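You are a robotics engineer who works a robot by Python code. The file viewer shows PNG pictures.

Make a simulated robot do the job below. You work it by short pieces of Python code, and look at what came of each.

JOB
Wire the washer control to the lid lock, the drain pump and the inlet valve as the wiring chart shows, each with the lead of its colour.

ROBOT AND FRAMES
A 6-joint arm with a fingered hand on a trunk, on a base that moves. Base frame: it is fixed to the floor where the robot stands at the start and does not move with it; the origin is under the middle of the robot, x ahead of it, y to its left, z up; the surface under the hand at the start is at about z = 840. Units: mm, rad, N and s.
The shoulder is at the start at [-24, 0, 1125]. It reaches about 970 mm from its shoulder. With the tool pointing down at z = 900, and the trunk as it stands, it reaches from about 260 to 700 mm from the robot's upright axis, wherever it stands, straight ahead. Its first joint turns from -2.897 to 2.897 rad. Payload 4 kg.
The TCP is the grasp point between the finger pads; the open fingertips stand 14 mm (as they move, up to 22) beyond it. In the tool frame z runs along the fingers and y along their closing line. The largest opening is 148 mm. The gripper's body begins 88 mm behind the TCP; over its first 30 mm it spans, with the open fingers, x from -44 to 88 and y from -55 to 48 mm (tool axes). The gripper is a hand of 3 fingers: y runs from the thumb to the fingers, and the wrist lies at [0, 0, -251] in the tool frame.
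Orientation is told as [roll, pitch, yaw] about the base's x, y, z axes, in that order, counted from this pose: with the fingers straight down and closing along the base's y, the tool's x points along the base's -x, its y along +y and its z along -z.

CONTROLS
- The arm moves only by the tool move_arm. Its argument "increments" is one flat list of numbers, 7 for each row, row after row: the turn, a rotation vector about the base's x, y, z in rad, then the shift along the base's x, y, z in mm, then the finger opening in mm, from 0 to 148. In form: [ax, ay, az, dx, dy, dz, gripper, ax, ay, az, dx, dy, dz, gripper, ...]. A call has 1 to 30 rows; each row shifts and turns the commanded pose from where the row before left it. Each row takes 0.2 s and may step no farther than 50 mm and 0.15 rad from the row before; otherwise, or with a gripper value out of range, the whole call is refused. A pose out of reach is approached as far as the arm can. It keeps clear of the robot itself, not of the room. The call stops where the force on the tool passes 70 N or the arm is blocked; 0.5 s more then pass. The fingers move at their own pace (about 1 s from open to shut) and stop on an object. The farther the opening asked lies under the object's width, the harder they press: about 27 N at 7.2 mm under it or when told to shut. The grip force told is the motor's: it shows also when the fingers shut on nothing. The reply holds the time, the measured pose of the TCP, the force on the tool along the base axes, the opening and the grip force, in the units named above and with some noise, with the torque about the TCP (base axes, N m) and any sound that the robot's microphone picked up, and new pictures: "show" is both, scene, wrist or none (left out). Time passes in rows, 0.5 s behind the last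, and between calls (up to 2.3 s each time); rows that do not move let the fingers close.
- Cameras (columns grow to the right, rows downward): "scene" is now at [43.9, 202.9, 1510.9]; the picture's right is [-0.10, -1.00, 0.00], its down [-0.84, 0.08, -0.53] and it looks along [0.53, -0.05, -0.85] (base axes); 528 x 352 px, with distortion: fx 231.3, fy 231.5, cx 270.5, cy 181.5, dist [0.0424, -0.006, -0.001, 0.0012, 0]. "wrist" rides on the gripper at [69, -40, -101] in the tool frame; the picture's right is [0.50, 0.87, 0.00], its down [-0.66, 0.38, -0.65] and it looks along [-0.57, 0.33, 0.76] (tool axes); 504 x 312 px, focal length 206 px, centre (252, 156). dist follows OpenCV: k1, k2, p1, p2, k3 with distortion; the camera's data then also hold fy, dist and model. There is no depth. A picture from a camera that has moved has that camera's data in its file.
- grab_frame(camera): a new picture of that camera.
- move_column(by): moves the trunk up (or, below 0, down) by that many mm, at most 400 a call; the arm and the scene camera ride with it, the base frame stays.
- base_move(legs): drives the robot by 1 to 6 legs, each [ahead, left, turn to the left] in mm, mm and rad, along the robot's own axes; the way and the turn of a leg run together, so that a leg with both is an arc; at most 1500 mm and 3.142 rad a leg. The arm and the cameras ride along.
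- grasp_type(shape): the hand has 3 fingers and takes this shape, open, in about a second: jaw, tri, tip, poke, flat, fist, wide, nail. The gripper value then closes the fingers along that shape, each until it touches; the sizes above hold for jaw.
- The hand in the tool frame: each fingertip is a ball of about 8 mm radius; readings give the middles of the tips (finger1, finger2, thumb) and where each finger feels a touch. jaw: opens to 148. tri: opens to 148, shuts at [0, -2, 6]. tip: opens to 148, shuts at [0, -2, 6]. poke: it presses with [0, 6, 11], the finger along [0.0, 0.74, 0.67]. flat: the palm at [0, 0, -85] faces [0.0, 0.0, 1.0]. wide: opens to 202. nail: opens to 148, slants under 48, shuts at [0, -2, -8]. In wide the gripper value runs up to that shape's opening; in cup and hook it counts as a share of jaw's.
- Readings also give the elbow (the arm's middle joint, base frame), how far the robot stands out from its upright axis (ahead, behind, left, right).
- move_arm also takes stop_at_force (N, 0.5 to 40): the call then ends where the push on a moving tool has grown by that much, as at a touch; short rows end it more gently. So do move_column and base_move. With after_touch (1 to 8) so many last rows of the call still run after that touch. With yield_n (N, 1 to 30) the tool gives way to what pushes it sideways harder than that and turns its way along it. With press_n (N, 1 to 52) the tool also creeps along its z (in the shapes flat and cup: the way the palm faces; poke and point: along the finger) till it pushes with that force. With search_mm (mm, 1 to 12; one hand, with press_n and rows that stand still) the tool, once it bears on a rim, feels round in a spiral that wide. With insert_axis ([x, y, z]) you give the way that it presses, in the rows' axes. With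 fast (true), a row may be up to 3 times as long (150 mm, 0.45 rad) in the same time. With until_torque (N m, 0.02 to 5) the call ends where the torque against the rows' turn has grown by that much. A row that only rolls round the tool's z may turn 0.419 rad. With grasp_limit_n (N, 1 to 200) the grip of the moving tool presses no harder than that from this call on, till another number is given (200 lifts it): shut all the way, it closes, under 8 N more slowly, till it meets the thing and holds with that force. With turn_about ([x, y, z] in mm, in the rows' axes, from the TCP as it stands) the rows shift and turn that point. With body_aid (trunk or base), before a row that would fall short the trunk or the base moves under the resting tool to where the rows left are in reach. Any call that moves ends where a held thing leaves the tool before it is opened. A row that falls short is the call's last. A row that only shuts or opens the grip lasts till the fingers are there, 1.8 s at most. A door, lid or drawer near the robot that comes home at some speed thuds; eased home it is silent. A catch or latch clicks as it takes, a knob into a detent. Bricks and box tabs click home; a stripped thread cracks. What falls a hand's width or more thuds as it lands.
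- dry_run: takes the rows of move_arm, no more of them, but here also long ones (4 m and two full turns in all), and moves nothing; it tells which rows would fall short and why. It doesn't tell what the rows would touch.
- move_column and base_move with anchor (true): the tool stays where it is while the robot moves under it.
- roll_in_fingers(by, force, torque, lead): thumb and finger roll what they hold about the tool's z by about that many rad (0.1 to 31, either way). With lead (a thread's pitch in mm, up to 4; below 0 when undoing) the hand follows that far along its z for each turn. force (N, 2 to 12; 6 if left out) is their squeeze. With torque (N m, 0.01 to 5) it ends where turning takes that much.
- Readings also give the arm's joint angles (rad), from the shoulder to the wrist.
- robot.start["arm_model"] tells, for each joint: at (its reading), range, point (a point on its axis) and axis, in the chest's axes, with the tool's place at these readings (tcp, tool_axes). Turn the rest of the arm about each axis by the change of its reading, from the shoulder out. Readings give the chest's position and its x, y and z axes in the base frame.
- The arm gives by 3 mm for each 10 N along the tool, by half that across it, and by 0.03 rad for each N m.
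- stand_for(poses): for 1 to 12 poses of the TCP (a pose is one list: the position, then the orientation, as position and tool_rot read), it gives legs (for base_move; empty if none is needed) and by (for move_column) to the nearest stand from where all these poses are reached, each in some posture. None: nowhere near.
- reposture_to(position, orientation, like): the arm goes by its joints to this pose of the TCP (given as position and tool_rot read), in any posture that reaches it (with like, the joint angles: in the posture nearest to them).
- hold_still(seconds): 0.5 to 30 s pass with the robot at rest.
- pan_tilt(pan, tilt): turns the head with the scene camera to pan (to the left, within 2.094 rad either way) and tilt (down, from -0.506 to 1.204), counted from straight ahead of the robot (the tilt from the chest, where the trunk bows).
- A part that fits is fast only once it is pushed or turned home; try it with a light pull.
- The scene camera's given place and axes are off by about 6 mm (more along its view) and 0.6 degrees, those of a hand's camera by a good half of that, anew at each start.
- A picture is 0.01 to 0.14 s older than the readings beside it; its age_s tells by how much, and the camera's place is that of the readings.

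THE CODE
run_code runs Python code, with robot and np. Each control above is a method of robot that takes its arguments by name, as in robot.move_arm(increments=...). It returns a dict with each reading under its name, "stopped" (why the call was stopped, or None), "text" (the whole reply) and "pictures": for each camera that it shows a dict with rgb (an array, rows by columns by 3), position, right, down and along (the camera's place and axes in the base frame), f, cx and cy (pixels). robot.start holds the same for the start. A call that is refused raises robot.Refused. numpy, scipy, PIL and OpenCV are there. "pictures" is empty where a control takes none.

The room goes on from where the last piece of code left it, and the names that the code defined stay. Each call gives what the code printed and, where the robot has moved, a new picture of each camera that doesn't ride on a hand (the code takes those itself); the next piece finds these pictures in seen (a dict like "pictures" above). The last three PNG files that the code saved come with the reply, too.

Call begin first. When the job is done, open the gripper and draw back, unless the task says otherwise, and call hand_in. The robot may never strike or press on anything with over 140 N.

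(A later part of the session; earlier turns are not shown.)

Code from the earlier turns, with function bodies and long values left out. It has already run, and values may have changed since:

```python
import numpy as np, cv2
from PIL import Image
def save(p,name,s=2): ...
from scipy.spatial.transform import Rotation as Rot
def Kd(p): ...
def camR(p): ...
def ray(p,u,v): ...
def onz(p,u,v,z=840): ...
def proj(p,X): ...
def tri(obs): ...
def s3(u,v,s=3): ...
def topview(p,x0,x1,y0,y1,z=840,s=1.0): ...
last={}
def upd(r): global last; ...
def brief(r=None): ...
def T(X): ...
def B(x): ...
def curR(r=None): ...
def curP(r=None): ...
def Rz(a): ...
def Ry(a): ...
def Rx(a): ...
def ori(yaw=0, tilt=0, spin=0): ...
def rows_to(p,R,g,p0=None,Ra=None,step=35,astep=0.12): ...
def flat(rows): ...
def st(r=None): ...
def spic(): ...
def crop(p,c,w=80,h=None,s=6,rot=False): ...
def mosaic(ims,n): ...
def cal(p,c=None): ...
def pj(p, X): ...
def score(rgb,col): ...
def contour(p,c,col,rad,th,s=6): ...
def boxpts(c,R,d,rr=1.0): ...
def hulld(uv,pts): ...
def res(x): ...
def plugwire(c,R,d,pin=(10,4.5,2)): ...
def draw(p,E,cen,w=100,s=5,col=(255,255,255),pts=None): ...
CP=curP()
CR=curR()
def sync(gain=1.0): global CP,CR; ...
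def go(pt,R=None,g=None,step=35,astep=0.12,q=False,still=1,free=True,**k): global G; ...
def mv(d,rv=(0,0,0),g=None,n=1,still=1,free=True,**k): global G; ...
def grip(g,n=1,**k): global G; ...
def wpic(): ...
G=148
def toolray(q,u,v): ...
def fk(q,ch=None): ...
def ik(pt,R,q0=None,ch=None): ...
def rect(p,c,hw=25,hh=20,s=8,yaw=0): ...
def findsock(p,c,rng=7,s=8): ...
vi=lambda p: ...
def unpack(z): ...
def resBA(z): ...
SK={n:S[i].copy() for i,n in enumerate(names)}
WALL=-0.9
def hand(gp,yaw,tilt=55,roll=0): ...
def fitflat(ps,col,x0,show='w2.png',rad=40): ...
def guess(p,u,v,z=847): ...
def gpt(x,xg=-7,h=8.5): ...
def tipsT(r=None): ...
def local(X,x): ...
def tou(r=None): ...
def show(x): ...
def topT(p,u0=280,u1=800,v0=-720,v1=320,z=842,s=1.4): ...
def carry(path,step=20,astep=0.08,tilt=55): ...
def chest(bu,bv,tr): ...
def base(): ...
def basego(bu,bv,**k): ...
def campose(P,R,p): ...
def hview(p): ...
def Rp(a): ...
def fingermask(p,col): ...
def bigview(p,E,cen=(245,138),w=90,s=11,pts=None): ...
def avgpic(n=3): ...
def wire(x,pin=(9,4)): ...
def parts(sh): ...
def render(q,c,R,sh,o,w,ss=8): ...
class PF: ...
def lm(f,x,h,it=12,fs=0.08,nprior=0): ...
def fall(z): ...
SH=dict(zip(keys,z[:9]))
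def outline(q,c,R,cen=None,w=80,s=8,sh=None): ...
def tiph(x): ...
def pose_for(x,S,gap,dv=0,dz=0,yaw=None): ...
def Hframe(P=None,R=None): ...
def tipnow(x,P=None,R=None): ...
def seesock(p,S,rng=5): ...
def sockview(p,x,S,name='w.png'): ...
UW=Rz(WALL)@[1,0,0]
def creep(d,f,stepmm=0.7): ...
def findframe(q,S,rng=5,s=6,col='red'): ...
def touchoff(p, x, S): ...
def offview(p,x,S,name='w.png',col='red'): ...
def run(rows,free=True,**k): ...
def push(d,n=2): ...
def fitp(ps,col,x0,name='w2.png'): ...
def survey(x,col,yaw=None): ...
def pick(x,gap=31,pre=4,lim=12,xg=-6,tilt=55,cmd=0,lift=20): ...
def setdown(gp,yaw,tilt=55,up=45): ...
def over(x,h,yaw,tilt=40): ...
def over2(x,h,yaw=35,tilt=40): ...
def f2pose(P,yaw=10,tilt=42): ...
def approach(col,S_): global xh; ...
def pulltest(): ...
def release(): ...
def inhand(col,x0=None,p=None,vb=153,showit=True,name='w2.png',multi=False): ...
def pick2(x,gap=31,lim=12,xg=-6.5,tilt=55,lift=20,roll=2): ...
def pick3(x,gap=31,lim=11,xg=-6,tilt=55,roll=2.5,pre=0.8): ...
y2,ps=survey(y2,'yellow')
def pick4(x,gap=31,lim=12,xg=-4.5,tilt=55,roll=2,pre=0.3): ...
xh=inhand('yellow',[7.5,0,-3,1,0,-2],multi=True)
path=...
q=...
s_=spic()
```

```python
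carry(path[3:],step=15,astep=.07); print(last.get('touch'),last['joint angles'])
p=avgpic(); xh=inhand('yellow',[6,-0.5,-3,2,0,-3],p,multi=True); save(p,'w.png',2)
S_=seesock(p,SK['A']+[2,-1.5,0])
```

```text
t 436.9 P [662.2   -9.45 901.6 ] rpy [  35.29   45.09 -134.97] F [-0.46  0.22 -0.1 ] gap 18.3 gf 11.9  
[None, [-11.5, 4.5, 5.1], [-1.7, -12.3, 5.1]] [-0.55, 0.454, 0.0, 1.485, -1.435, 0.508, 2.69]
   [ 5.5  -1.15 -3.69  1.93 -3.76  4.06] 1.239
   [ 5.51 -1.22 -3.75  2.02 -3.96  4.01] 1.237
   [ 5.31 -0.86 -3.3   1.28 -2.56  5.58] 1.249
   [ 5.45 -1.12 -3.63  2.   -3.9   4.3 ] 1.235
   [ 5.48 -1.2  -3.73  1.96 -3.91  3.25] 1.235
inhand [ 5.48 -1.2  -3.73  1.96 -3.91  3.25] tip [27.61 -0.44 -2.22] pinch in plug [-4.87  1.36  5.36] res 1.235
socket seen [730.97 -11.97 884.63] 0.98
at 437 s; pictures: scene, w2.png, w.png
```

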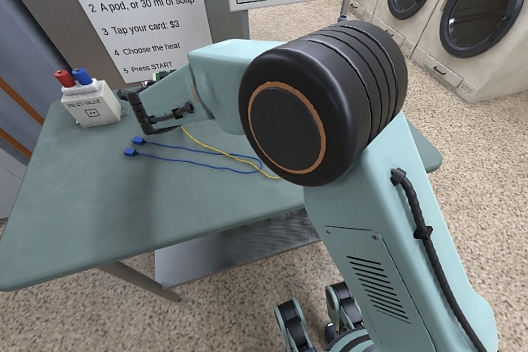

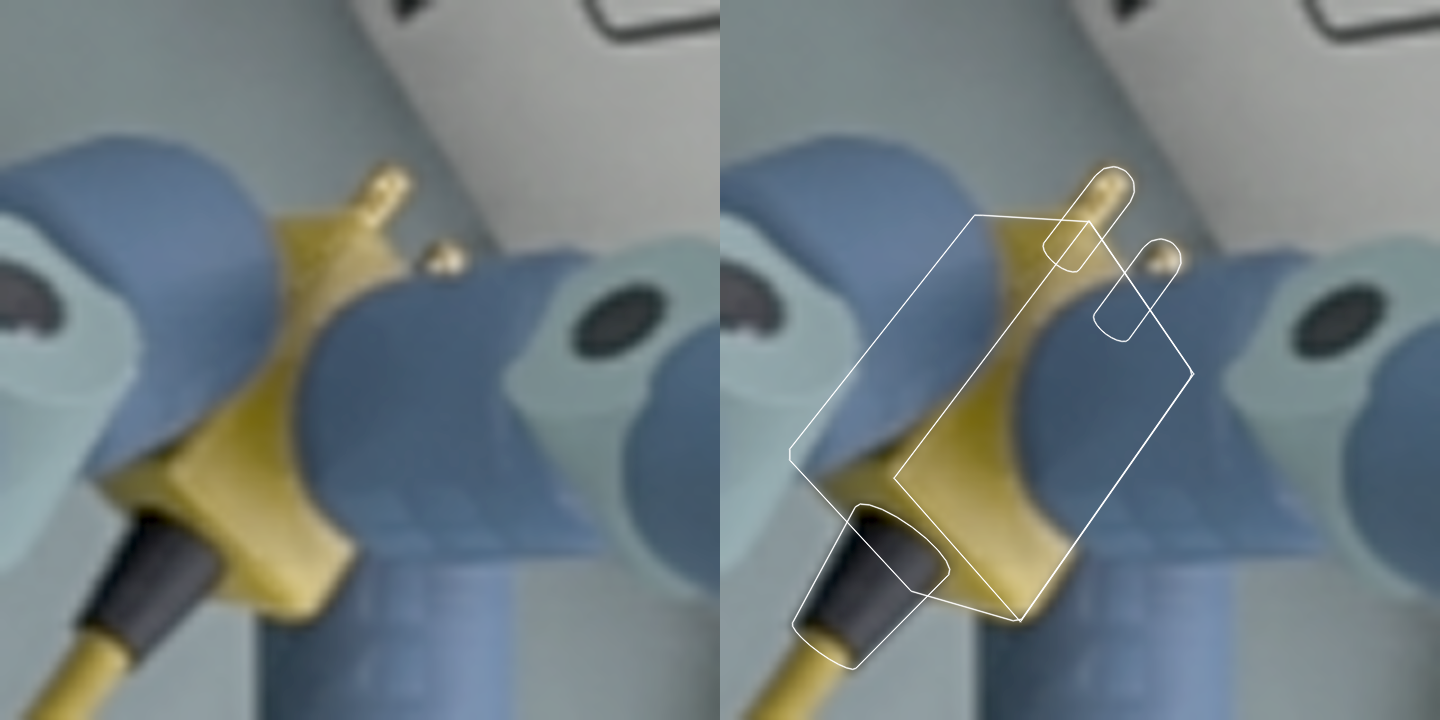

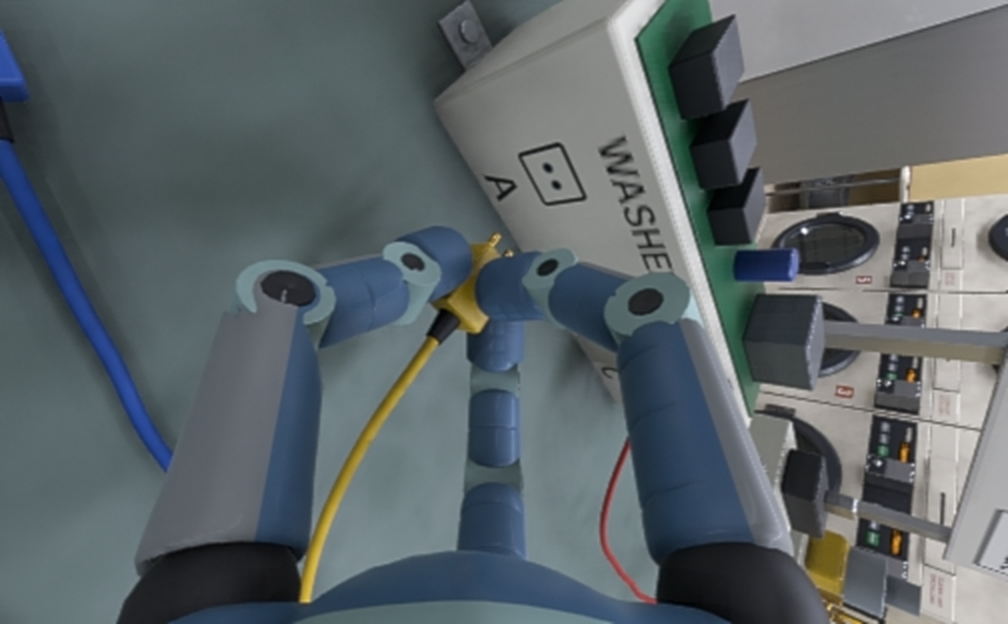

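```python
def approach(col,S_,roll=None):
    global xh
    def fix(x):
        if roll is not None: x=x.copy(); x[5]=roll
        return x
    xh=fix(xh)
    go(*pose_for(xh,S_,14),step=6,astep=.03,q=True); p=avgpic(); xh=fix(inhand(col,xh,p,showit=False)); S_=seesock(p,S_,4)
    go(*pose_for(xh,S_,8),step=3,astep=.02,q=True); p=avgpic(); S_=seesock(p,S_,3)
    rows=rows_to(B(pose_for(xh,S_,5)[0]),pose_for(xh,S_,5)[1],G,CP,CR,step=3); run(rows+[[0]*6+[G]],free=False)
    creep(9,2,0.6)
    p=avgpic(); offview(p,xh,S_); return S_,p
S_,p=approach('yellow',S_,roll=-1)
```

```text
inhand [ 5.55 -1.26 -3.68  2.55 -5.26  3.06] tip [27.63 -0.27 -1.65] pinch in plug [-4.8   1.46  5.43] res 1.236
socket seen [730.97 -11.6  886.26] 0.98
socket seen [730.97 -11.85 885.01] 0.96
STOPPED stopped in row 15: the force on the tool changed by as much as was asked; the commanded pose now lies on the row's line, as far along as the tool got
tip [733.07 -11.01 883.99] meas [733.07 -11.01 883.99] F [-0.81 -0.43 -0.24] gf 12.3 gap 17.6 []
socket [730.97 -10.68 883.34] tip on face [730.97  -8.86 887.39] move by [ 0.   -1.82 -4.05]
at 445 s; pictures: scene, w.png
```

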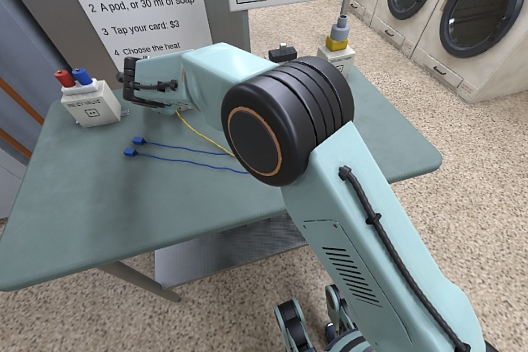

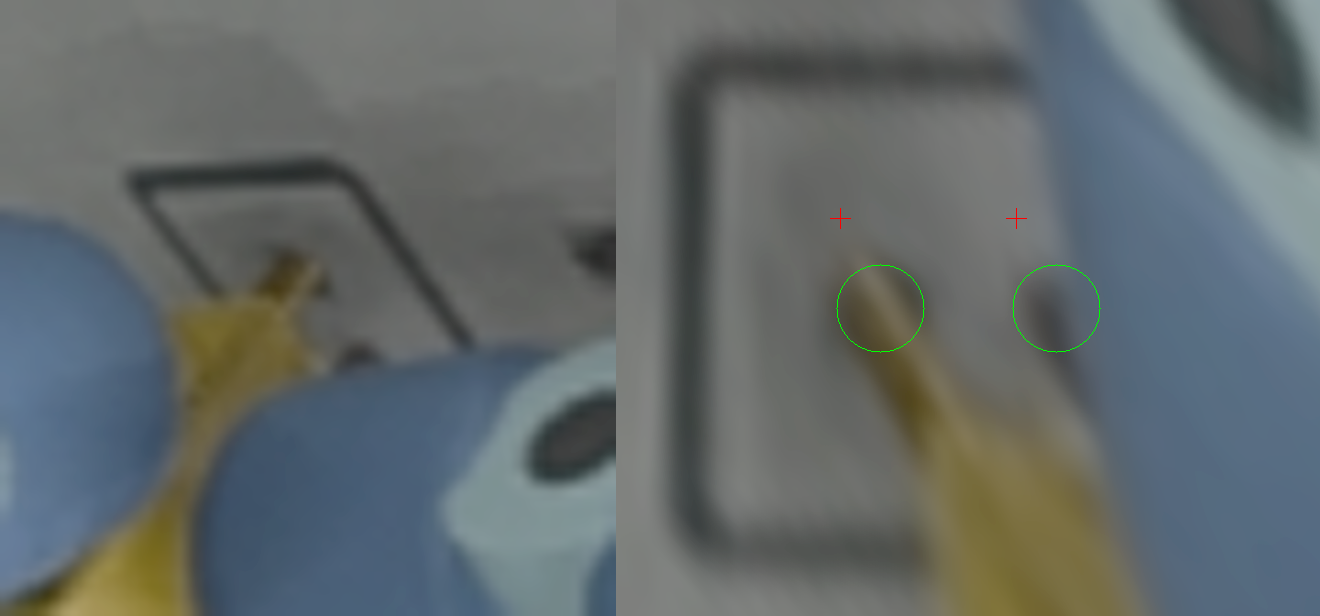

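```python
mv(-0.8*UW,still=0,free=False); mv([0,-0.3,-0.7],still=1,free=False)
creep(7,7,0.6)
p=avgpic(); offview(p,xh,S_); print(last['fingertips'],last.get('touch'))
```

```text
STOPPED stopped in row 12: the force on the tool changed by as much as was asked; the commanded pose now lies on the row's line, as far along as the tool got
tip [735.73 -11.79 882.97] meas [735.71 -11.6  882.87] F [-3.64  0.3   0.88] gf 12.0 gap 18.3 []
socket [730.97 -11.51 882.68] tip on face [730.97  -6.93 890.7 ] move by [ 0.   -4.59 -8.03]
[[2.0, 1.2, -1.7], [-14.0, 7.8, 5.0], [-0.6, -15.9, 5.1]] [[-4.4, 4.4, 7.8], [-11.2, 4.8, 5.1], [-1.0, -11.8, 4.7]]
at 450 s; pictures: scene, w.png
```

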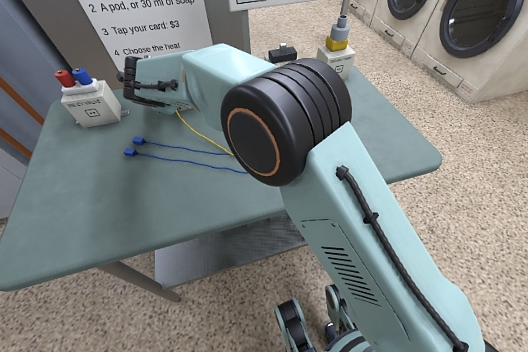

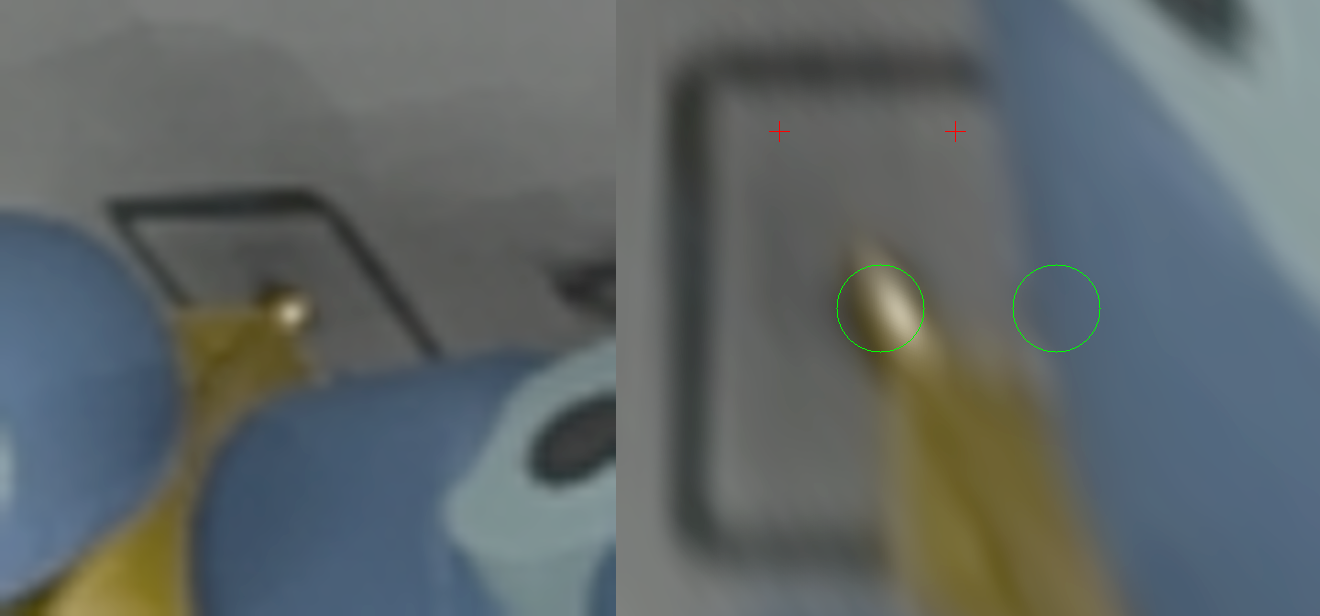

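```python
def pushhome(maxn=8,fmax=18):
    for i in range(maxn):
        F=push(2.2,3)
        if 'heard' in last: push(0.8,1); return True
        if -F[0]>fmax: break
    return False
print(pushhome())
p=avgpic(); offview(p,xh,S_); print(last['fingertips'],last.get('touch'))
```

```text
d 2.2 meas [736.17 -11.88 883.17] F [-4.14  0.86  0.47] gf 12.0
d 2.2 meas [737.42 -10.69 885.34] F [-9.3   0.32  1.05] gf 11.6
d 2.2 meas [738.14 -12.21 886.17] F [-12.44   0.44   0.02] gf 12.1
d 2.2 meas [741.07 -11.64 885.22] F [-12.97   0.84   0.5 ] gf 12.3
d 2.2 meas [741.31 -12.17 884.97] F [-13.99   1.05   0.89] gf 12.0
d 2.2 meas [744.26 -12.46 887.3 ] F [-16.94   2.15   0.52] gf 12.2
d 2.2 meas [745.43 -12.44 887.55] F [-18.78   1.49   0.97] gf 11.9
False
socket [730.97  -6.85 890.01] tip on face [730.97   8.59 915.74] move by [  0.   -15.43 -25.73]
[[-3.1, -0.9, -4.0], [-12.9, 9.1, 5.1], [-0.3, -16.1, 4.8]] [[20.4, 10.7, -5.9], [-11.4, 4.4, 4.9], [-1.3, -12.0, 5.5]]
at 460 s; pictures: scene, w.png
```

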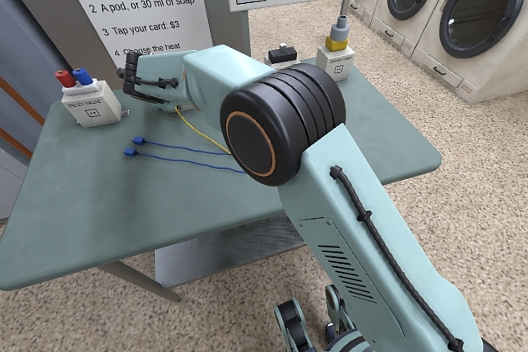

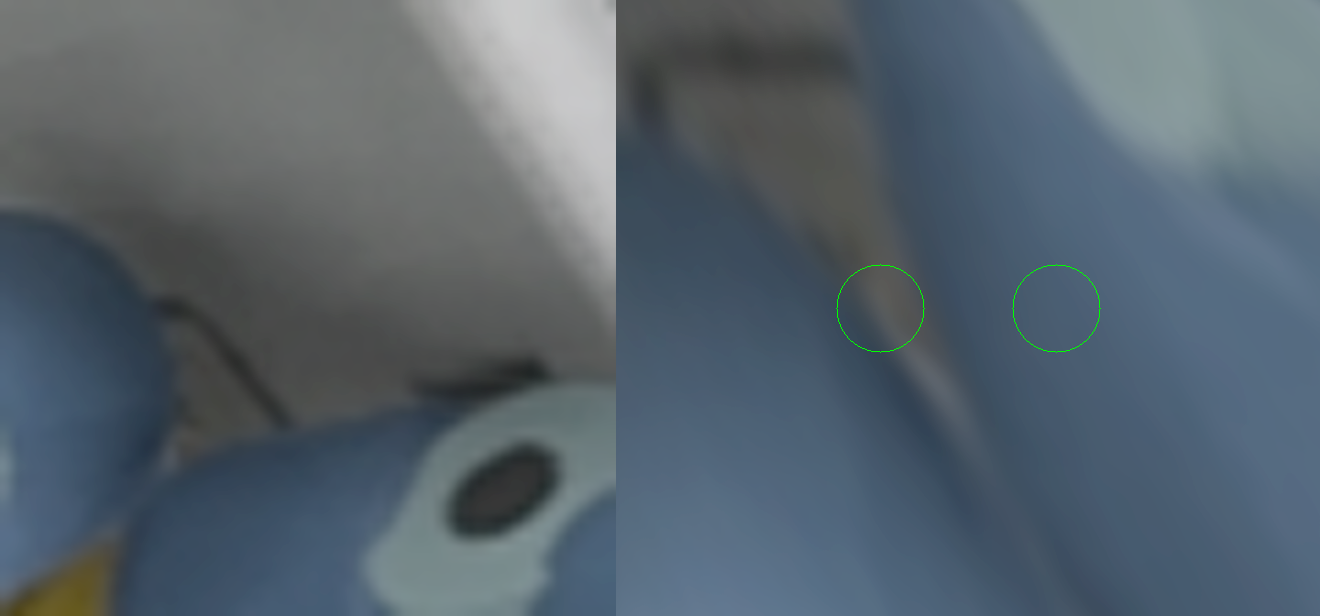

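```python
push(-4,3); F=push(-3,2); print(last['fingertips'],last.get('touch'))
p=avgpic(); q=hview(p); Image.fromarray(bigview(q,[],(235,150),110,10)).save('w.png')
```

```text
d -4 meas [744.1  -12.55 887.27] F [-11.65   2.13   2.29] gf 12.4
d -3 meas [743.7  -12.45 886.48] F [-6.42  3.11  1.49] gf 12.5
[[-0.1, -1.4, -4.1], [-11.5, 10.3, 5.4], [-0.3, -16.1, 4.8]] [[-6.7, 2.7, 4.6], [-9.6, 4.6, 4.7], [-2.1, -11.1, 5.3]]
at 462 s; pictures: scene, w.png
```

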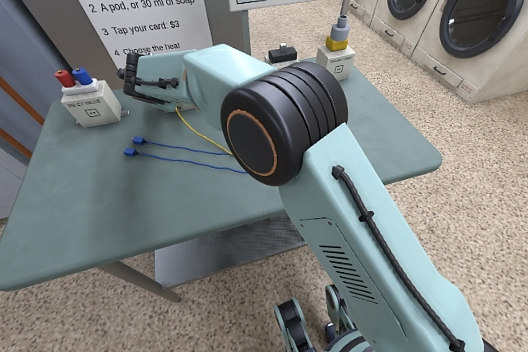

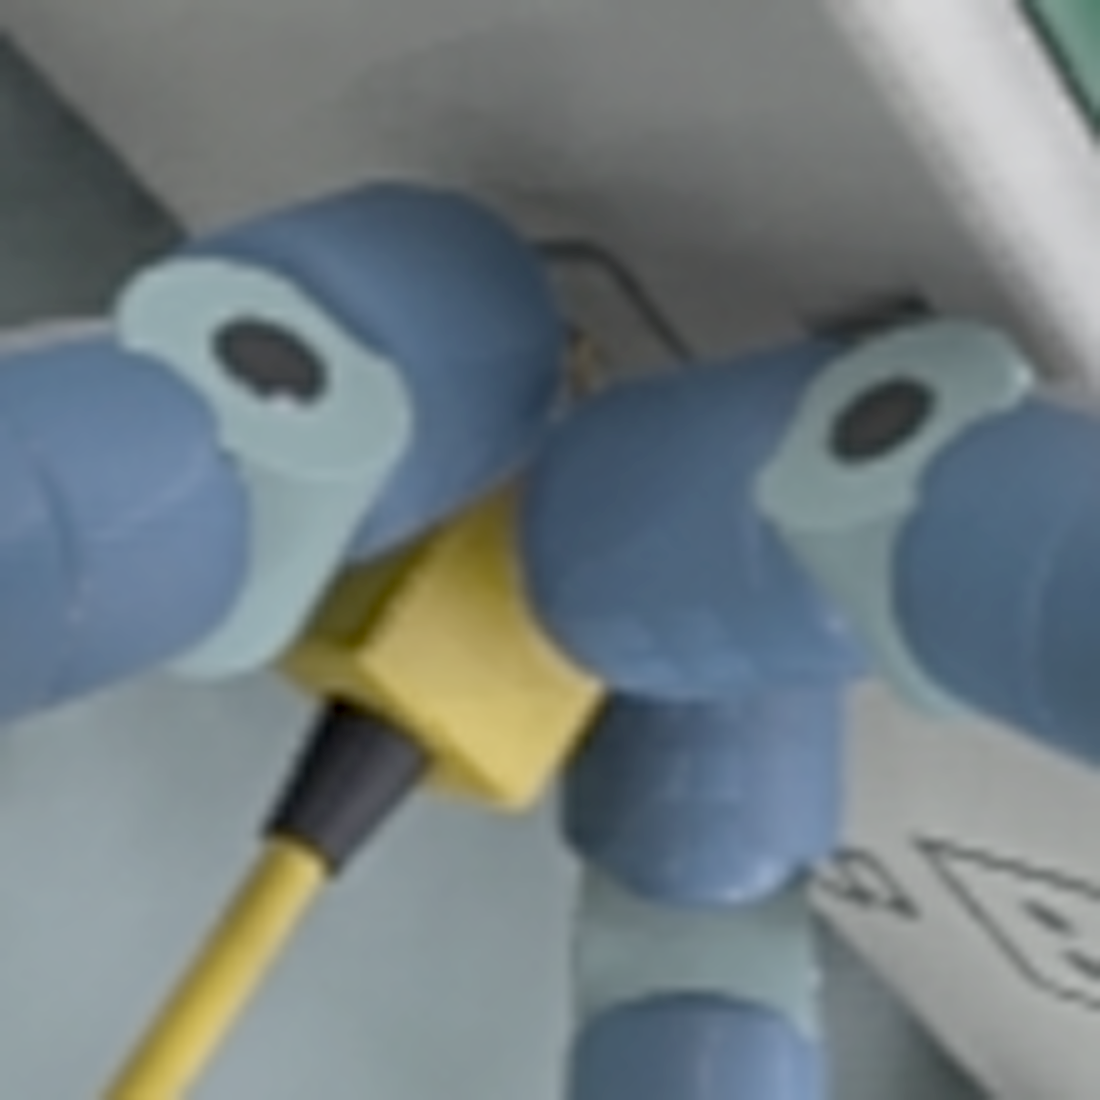

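```python
F=push(-2.5,2)
p=avgpic(); xs_=inhand('yellow',[-3.5,-1,-5,2,-5,0],p,multi=True,vb=160)
o,Rw=Hframe(curP(),curR()); Rq=Rw@Rp(xs_[3:]); print('plug ypr',Rot.from_matrix(Rq).as_euler('ZYX',degrees=True),'tip',o+Rw@tiph(xs_),'hand ypr',Rot.from_matrix(Rw).as_euler('ZYX',degrees=True))
q=hview(p); Image.fromarray(np.hstack([bigview(q,[],(238,150),90,8),outline(q,xs_[:3],Rp(xs_[3:]),(238,150),90,8)])).save('w2.png')
```

```text
d -2.5 meas [742.49 -12.62 885.28] F [-0.55  1.    0.25] gf 11.6
   [-1.18 -3.58 -4.56  4.97 -9.31 -3.09] 1.264
   [-0.99 -4.11 -5.01  4.41 -9.33 -4.13] 1.258
   [-1.35 -3.36 -4.5   4.91 -8.28 -2.29] 1.277
   [-1.51 -3.36 -4.71  4.44 -6.77 -1.95] 1.277
   [-0.82 -4.54 -5.49  4.05 -9.29 -4.83] 1.246
inhand [-0.82 -4.54 -5.49  4.05 -9.29 -4.83] tip [21.03 -3.   -1.91] pinch in plug [3.6  3.31 7.79] res 1.246
plug ypr [ 0.45 -4.14 -3.45] tip [735.75 -14.94 885.58] hand ypr [-3.39  5.23  1.02]
at 464 s; pictures: scene, w2.png
```

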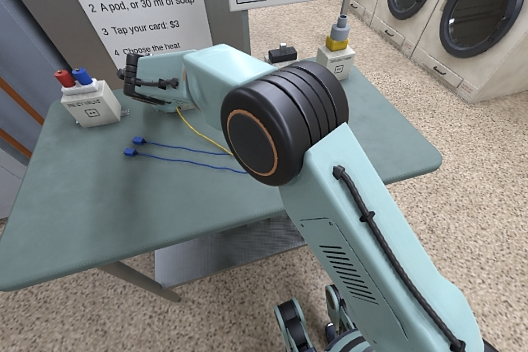

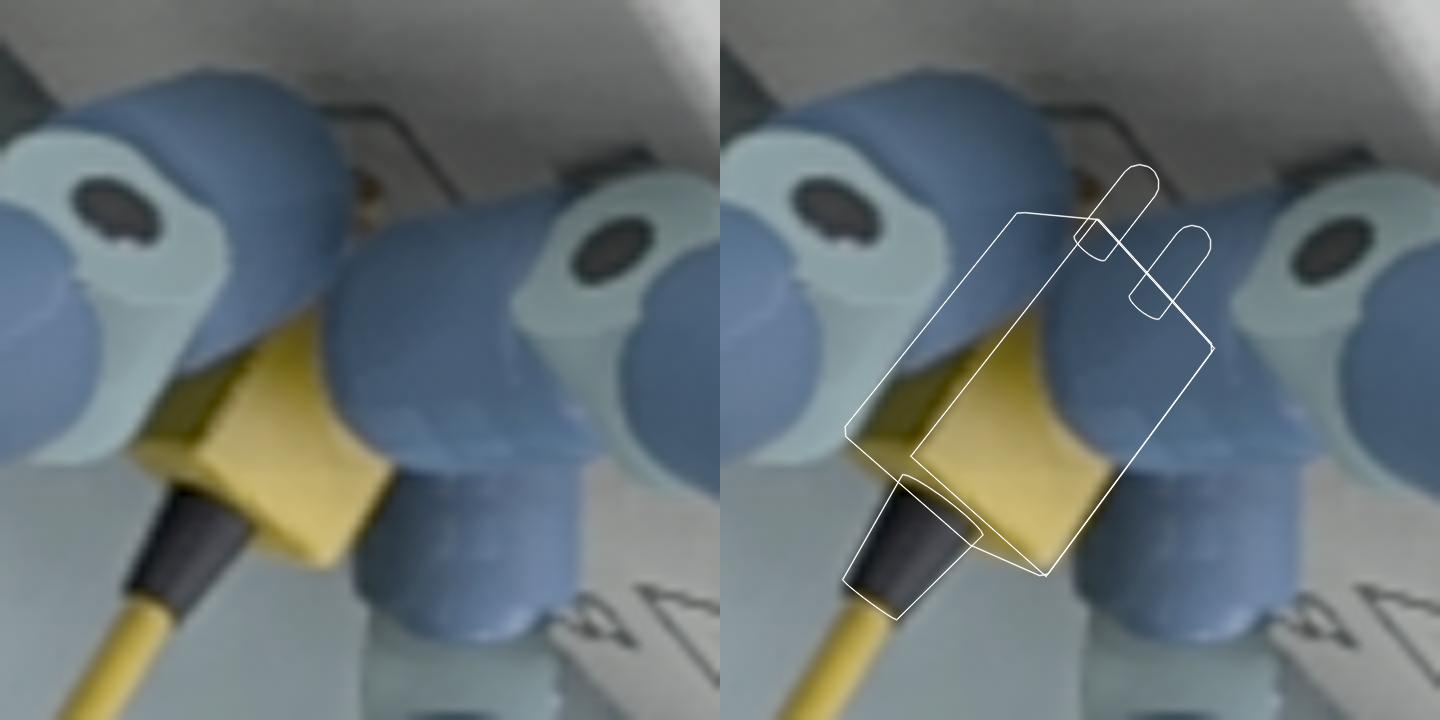

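```python
grip(0,3,grasp_limit_n=20); st(); print(last['fingertips'],last.get('touch'))
ims=[bigview(hview(wpic()),[],(238,150),90,6)]
for i in range(4):
    F=push(2.5,3); print(last['fingertips'],last.get('touch'))
    if i in(1,3) or -F[0]>20: ims.append(bigview(hview(wpic()),[],(238,150),90,6))
    if -F[0]>20 or 'heard' in last: break
Image.fromarray(np.hstack(ims)).save('w.png')
```

```text
t 464.5 P [716.87 -11.21 899.7 ] rpy [  29.51   42.   -142.37] F [-0.62  0.35  0.6 ] gap 17.8 gf 14.5  
[[-1.3, -0.6, -3.6], [-11.5, 10.3, 5.4], [-0.3, -16.1, 4.8]] [[-7.2, 1.4, 3.8], [-8.7, 6.2, 5.1], [-1.8, -10.7, 5.5]]
d 2.5 meas [742.72 -13.   885.2 ] F [-4.47  0.17  1.9 ] gf 20.2
[[-1.8, -0.7, -4.8], [-11.5, 10.3, 5.4], [0.5, -15.1, 4.9]] [[-8.0, -0.2, 1.9], [-9.7, 5.4, 5.0], [-2.0, -10.8, 5.0]]
d 2.5 meas [743.2  -12.93 885.59] F [-8.03 -0.54  3.01] gf 19.9
[[-2.9, -1.4, -5.7], [-12.0, 8.9, 4.0], [0.5, -15.1, 4.9]] [[-8.4, -0.8, 3.4], [-10.0, 4.5, 5.7], [-2.1, -11.5, 4.8]]
d 2.5 meas [745.35 -12.9  886.72] F [-12.57   0.4    3.22] gf 20.3
[[-4.4, -1.7, -5.7], [-12.0, 8.9, 4.0], [-0.1, -15.9, 5.0]] [[-9.0, -0.9, 2.0], [-10.3, 5.0, 4.4], [-2.2, -12.5, 4.5]]
d 2.5 meas [747.22 -12.23 887.85] F [-19.15  -0.5    2.3 ] gf 20.1
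[[-4.4, -1.7, -5.7], [-12.3, 9.6, 5.1], [-0.1, -15.9, 5.0]] [[-9.4, -1.6, 2.5], [-9.9, 5.4, 6.3], [-2.6, -12.0, 5.1]]
at 471 s; pictures: scene, w.png
```

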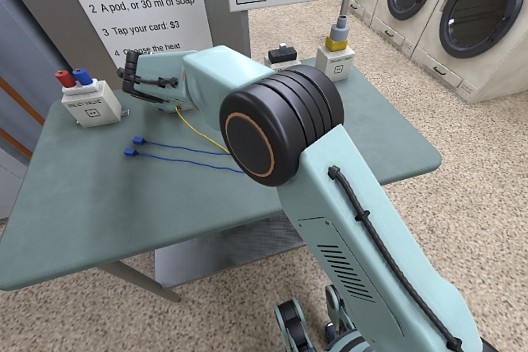

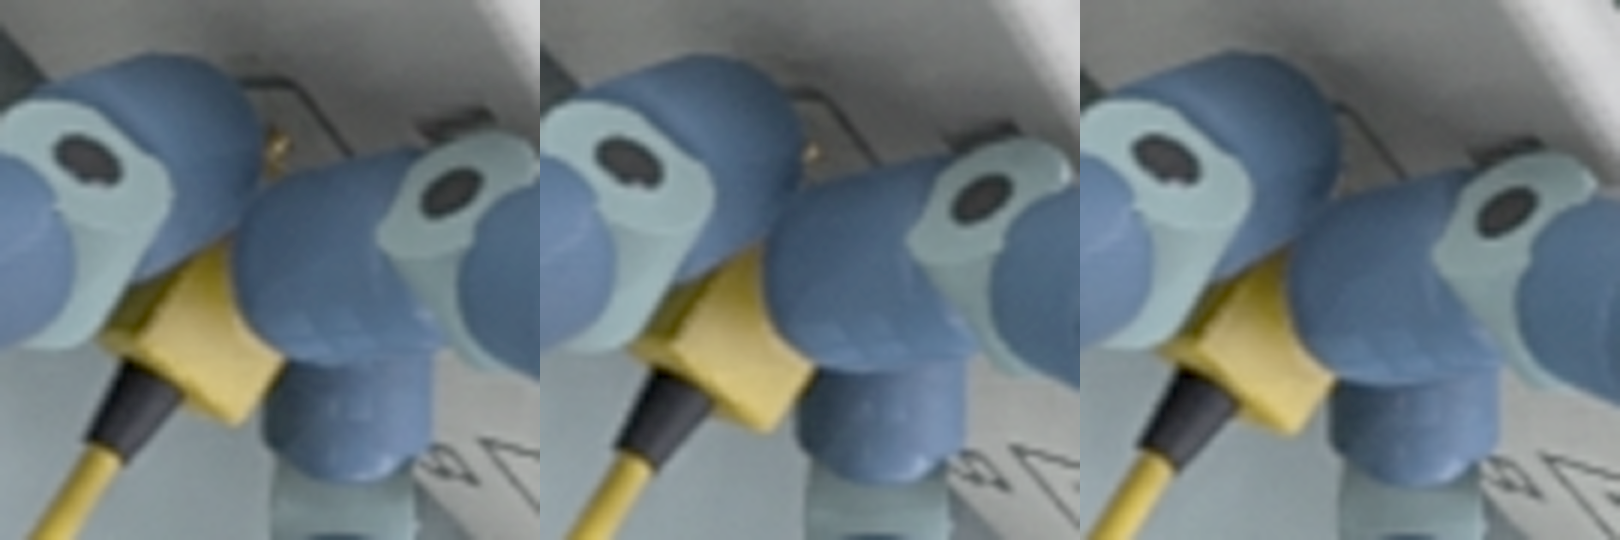

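```python
F=T(last['mean force'])
for i in range(5):
    F=push(float(np.clip(F[0]/2.3,-4,-0.7)),2)
    if F[0]>-2.5: break
grip(27,1,grasp_limit_n=6); st(); pa=wpic()
mv(-11*UW,n=3,free=False,still=1); st(); pb=avgpic(); print(last['fingertips'],last.get('touch'))
Image.fromarray(np.hstack([bigview(hview(p),[],(245,135),90,8) for p in (pa,pb)])).save('w.png')
```

```text
d -4.0 meas [743.98 -12.34 885.09] F [-9.36  1.6   1.49] gf 19.8
d -4.0 meas [744.34 -13.61 884.18] F [-2.92  0.32  0.6 ] gf 20.3
d -1.2683443364883893 meas [743.33 -13.82 884.23] F [0.77 1.6  1.48] gf 19.5
t 476.4 P [714.61 -10.37 898.  ] rpy [  29.68   41.94 -142.31] F [-10.66   0.22  -3.1 ] gap 26.4 gf 0.0  
t 477.7 P [705.11 -11.28 898.2 ] rpy [  29.74   42.06 -142.14] F [-5.44  0.13 -0.1 ] gap 27.7 gf 0.2  
[[18.0, 10.0, 4.7], [-16.3, 11.8, 6.1], [0.0, -20.2, 4.7]] [[33.8, 19.9, -1.6], [-14.2, 5.1, 5.3], None]
at 478 s; pictures: scene, w.png
```

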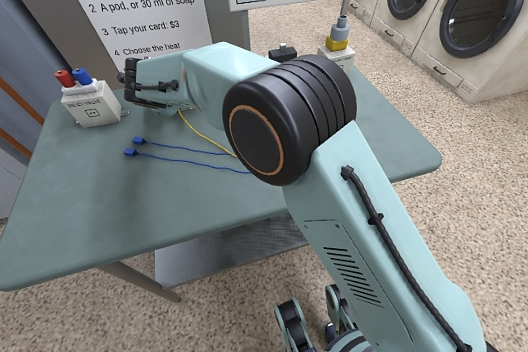

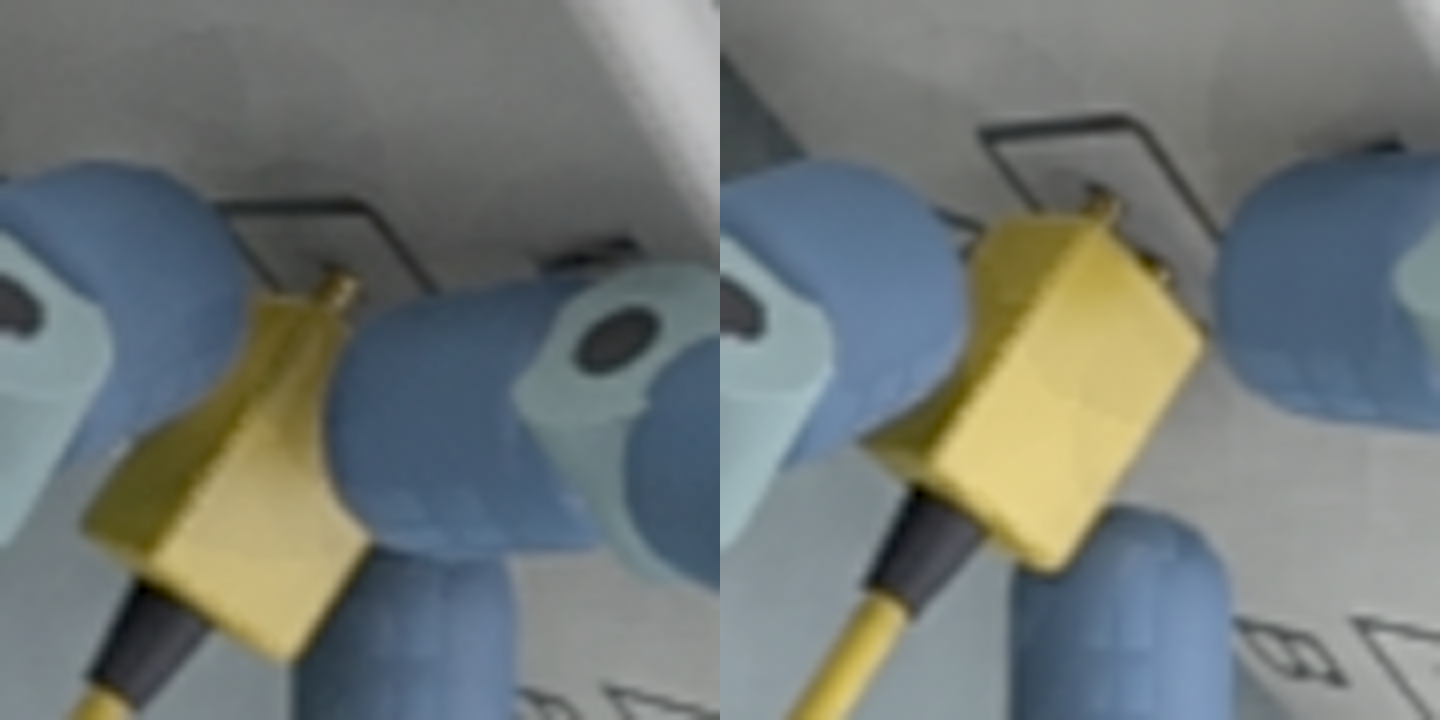

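```python
print('touch',tou(),'tips',tipsT())
mv(-6*UW,n=2,free=False,still=0); grip(33,1); mv(-3*UW+[0,0,0],still=2); st(); print(last.get('touch'))
def fitsock(col,S,x0=None,name='w.png'):
    p=avgpic(); q=campose(p['tcp']*.5+p['CP']*.5,p['CR'],p); Sx=findframe(q,S)
    # plug pivots about the holes' mouth: depth, yaw, pitch, roll
    def pose(z): 
        R=Rz(WALL)@Rp(z[1:4]); return Sx+[0,z[4],z[5]]-R@[SH['L']/2+SH['pl']-z[0],0,0],R
    z=np.array([3,0,0,0,0,0.] if x0 is None else x0,float); pf=PF(q,*pose(z),col,inhand=150)
    for j in range(3):
        z,r,_=lm(lambda z:np.r_[pf.res(*pose(z),SH),0.15*z[4:]/0.15],z,[.3,1,1,1,.2,.2],nprior=2); pf.prep(*pose(z),SH)
    print('socket',Sx,'depth,yaw,pitch,roll',z,'centre',pose(z)[0])
    im=outline(q,*pose(z),w=80,s=9); Image.fromarray(np.hstack([bigview(q,[],np.round(pj(q,pose(z)[0])[0]).astype(int),80,9),im])).save(name)
    return Sx,z,pose(z)
Sx,z,ps_=fitsock('yellow',np.array([731,-11.5,883.5]))
```

```text
touch [array([729.08, -13.52, 929.2 ]), array([702.21, -22.47, 887.15]), None] tips [[721.95 -12.14 910.91]
 [703.4  -29.42 887.69]
 [703.23   6.52 887.73]]
pose off by [ 1.96 -3.44  1.1 ]
t 480.1 P [698.83 -13.41 898.9 ] rpy [  29.56   41.71 -142.42] F [-0.92 -0.05  0.5 ] gap 32.1 gf 0.1  
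None
socket [731.  -12.  885.5] depth,yaw,pitch,roll [ 4.64  5.07 -2.5   0.85 -0.29 -0.25] centre [713.51 -13.56 884.48]
at 480 s; pictures: scene, w.png
```

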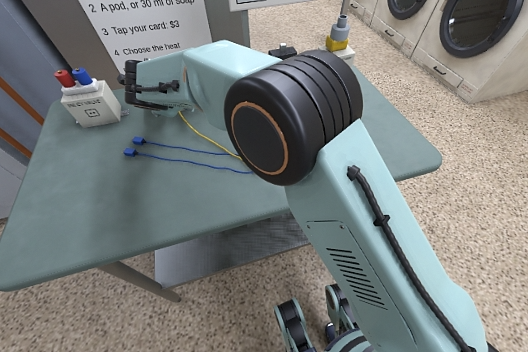

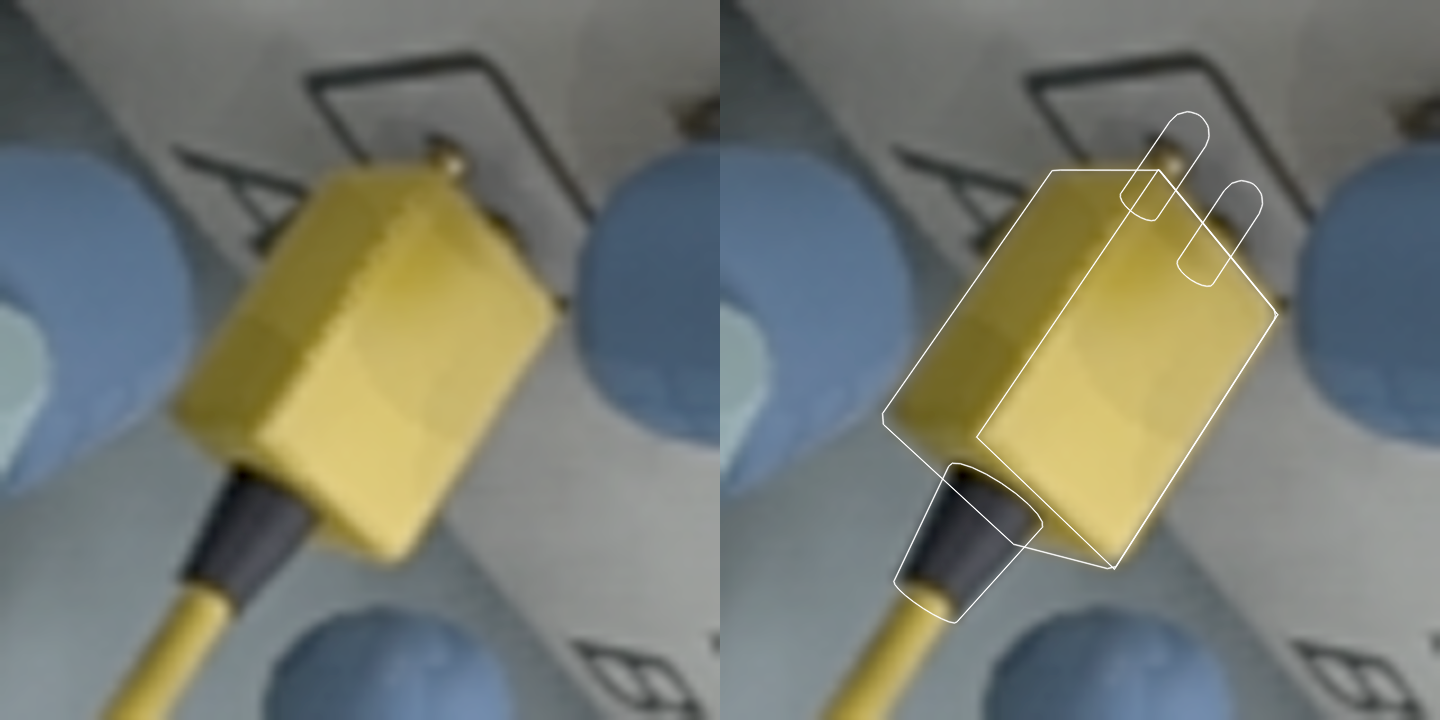

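```python
def behind(S,depth,dz=0,gap=16,tilt=56,dv=0):
    # side tips at gap: r=gap/2+8
    rr=gap/2+8; off=np.array([(9.3-rr/2)*np.cos(np.radians(tilt)),0,(9.3-rr/2)*np.sin(np.radians(tilt))])
    tgt=np.array(S)+Rz(WALL)@[-(SH['L']+SH['pl']-depth)-13,dv,dz]
    go(*hand(tgt-off,WALL,tilt),step=5,astep=.03,q=True,stop_at_force=3)
    grip(gap+5,1,grasp_limit_n=3); grip(gap,2); print('tips',tipsT(),'target',tgt,last.get('touch'))
SA=np.array([731,-11.3,885.0])
behind(SA,4.3,dv=-0.7)
p=avgpic(); Image.fromarray(bigview(hview(p),[],(250,130),100,9)).save('w.png')
```

```text
tips [[701.67 -10.06 905.44]
 [688.12 -23.93 884.97]
 [688.2    4.67 885.65]] target [687.21 -11.31 885.  ] None
at 484 s; pictures: scene, w.png
```

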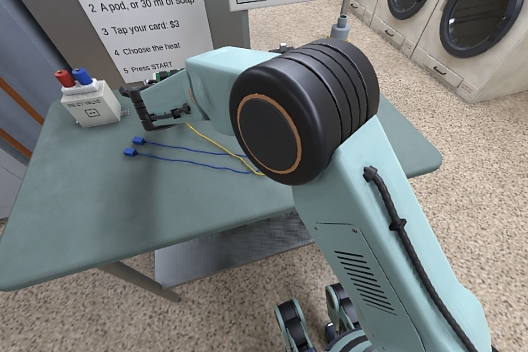

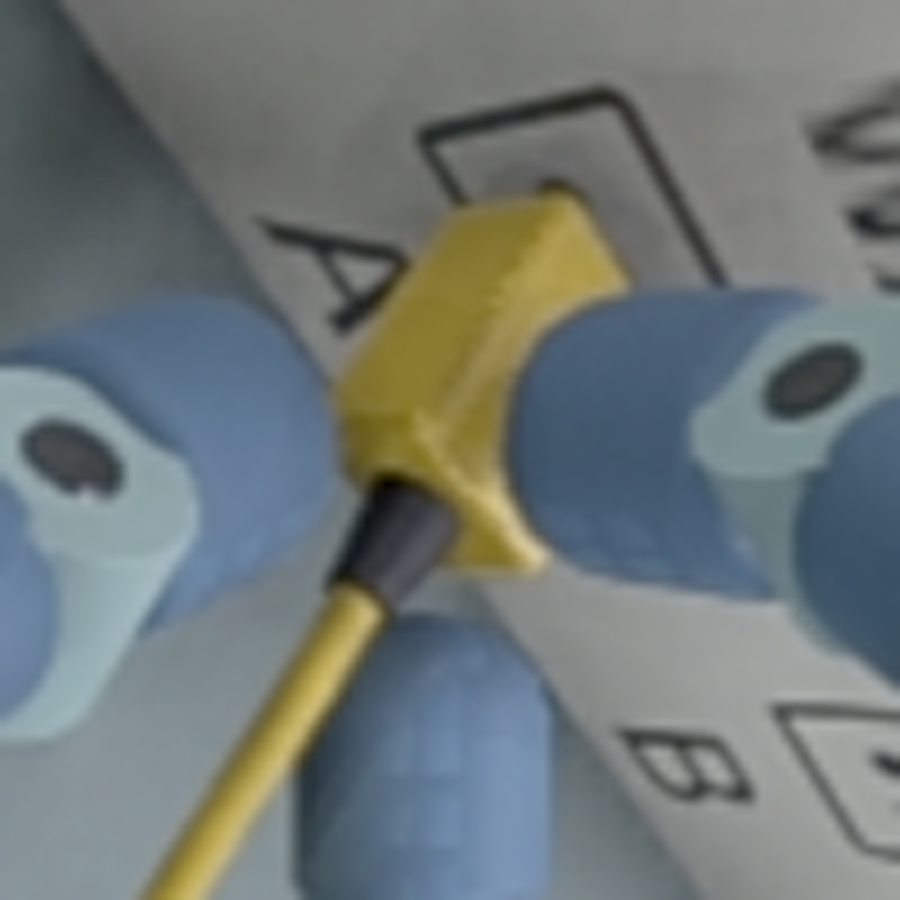

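```python
mv([0,-1,0],still=1,free=False,grasp_limit_n=25)
def pushrear(n=10,fmax=24,d=2.0):
    ims=[]
    for i in range(n):
        r=mv(UW*d,n=3,still=3,free=False); F=T(r['mean force']); tp=tipsT(); print('tips',((tp[1]+tp[2])/2).round(1),'w',round(tp[2,1]-tp[1,1],1),'F',F,'gf',r['gripper_force'],[None if t is None else t.round(1).tolist() for t in tou()])
        if 'heard' in r or -F[0]>fmax: break
    return 'heard' in r
print(pushrear(9,20))
p=avgpic(); Image.fromarray(bigview(hview(p),[],(250,130),100,9)).save('w.png')
```

```text
tips [688.9 -10.2 884.6] w 28.6 F [0.06 0.01 0.17] gf 0.1 [None, None, None]
tips [691.8  -8.9 884.7] w 28.6 F [0.53 0.02 0.13] gf 0.0 [None, None, None]
tips [693.  -10.1 884.2] w 28.6 F [-0.18 -0.02 -0.36] gf 0.0 [None, None, None]
tips [693.5 -10.7 885.2] w 28.6 F [-1.81 -0.21 -0.28] gf 0.1 [None, [699.7, -21.5, 883.9], None]
tips [694.   -9.7 884.4] w 28.6 F [-3.61 -0.78 -0.13] gf 0.1 [None, [699.5, -19.7, 884.3], [698.4, -2.7, 885.1]]
tips [696.2 -11.2 884.6] w 29.3 F [-7.56 -1.86 -0.15] gf 0.2 [None, [700.3, -21.7, 885.0], [699.3, -4.3, 885.7]]
tips [696.9 -12.8 885.6] w 27.1 F [-9.4  -2.76  0.16] gf 5.0 [None, [700.5, -22.1, 884.7], [699.5, -5.1, 886.3]]
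tips [698.5 -10.8 886.1] w 27.1 F [-10.4   -3.29  -0.05] gf 5.4 [None, [701.1, -20.5, 885.5], [700.9, -3.1, 886.3]]
tips [700.6 -11.7 887.2] w 27.9 F [-10.02  -3.3    0.07] gf 4.8 [None, [703.8, -21.3, 886.0], [702.5, -3.2, 887.2]]
False
at 497 s; pictures: scene, w.png
```

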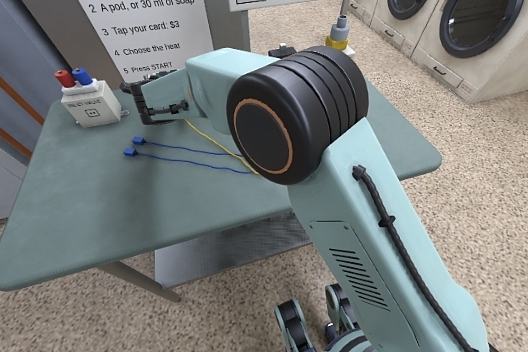

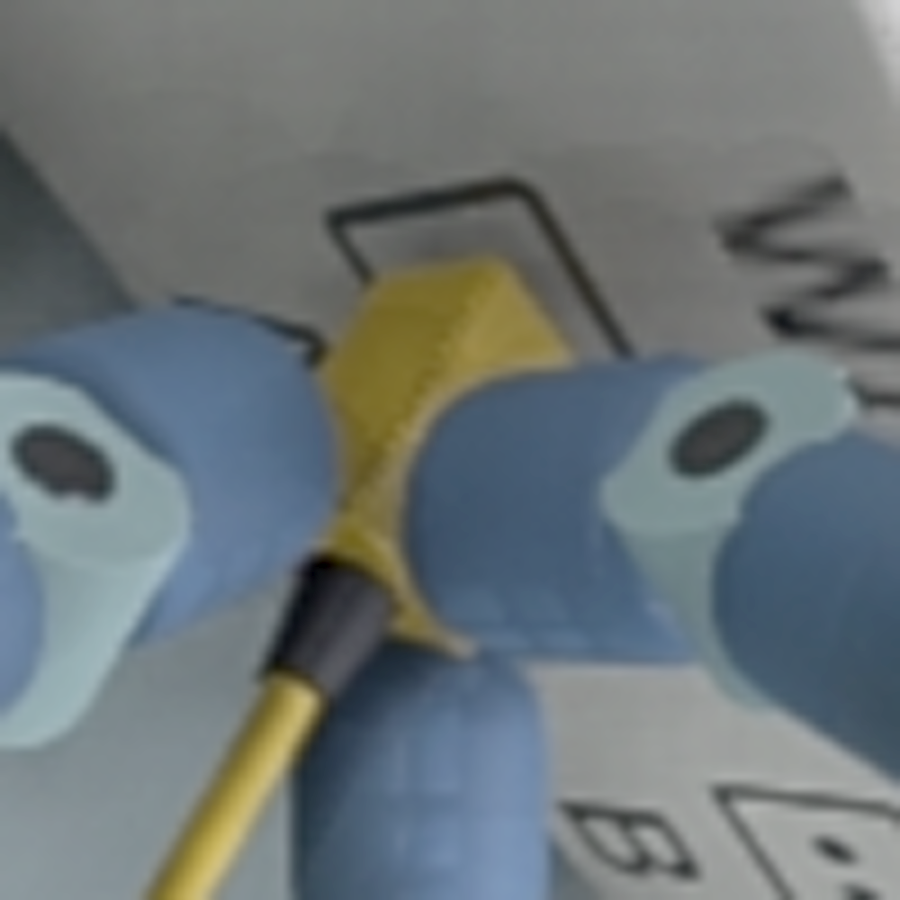

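```python
mv([0,-1,0],still=0,free=False)
ok=pushrear(7,22); print(ok)
p=avgpic(); Image.fromarray(bigview(hview(p),[],(250,130),100,9)).save('w.png')
```

```text
EXTRA {'heard': 'snap'}
tips [700.1 -12.3 884.9] w 28.5 F [-12.76  -2.77  -0.14] gf 5.4 [None, [703.1, -22.1, 884.3], [702.0, -4.5, 885.7]]
True
at 498 s; pictures: scene, w.png
```

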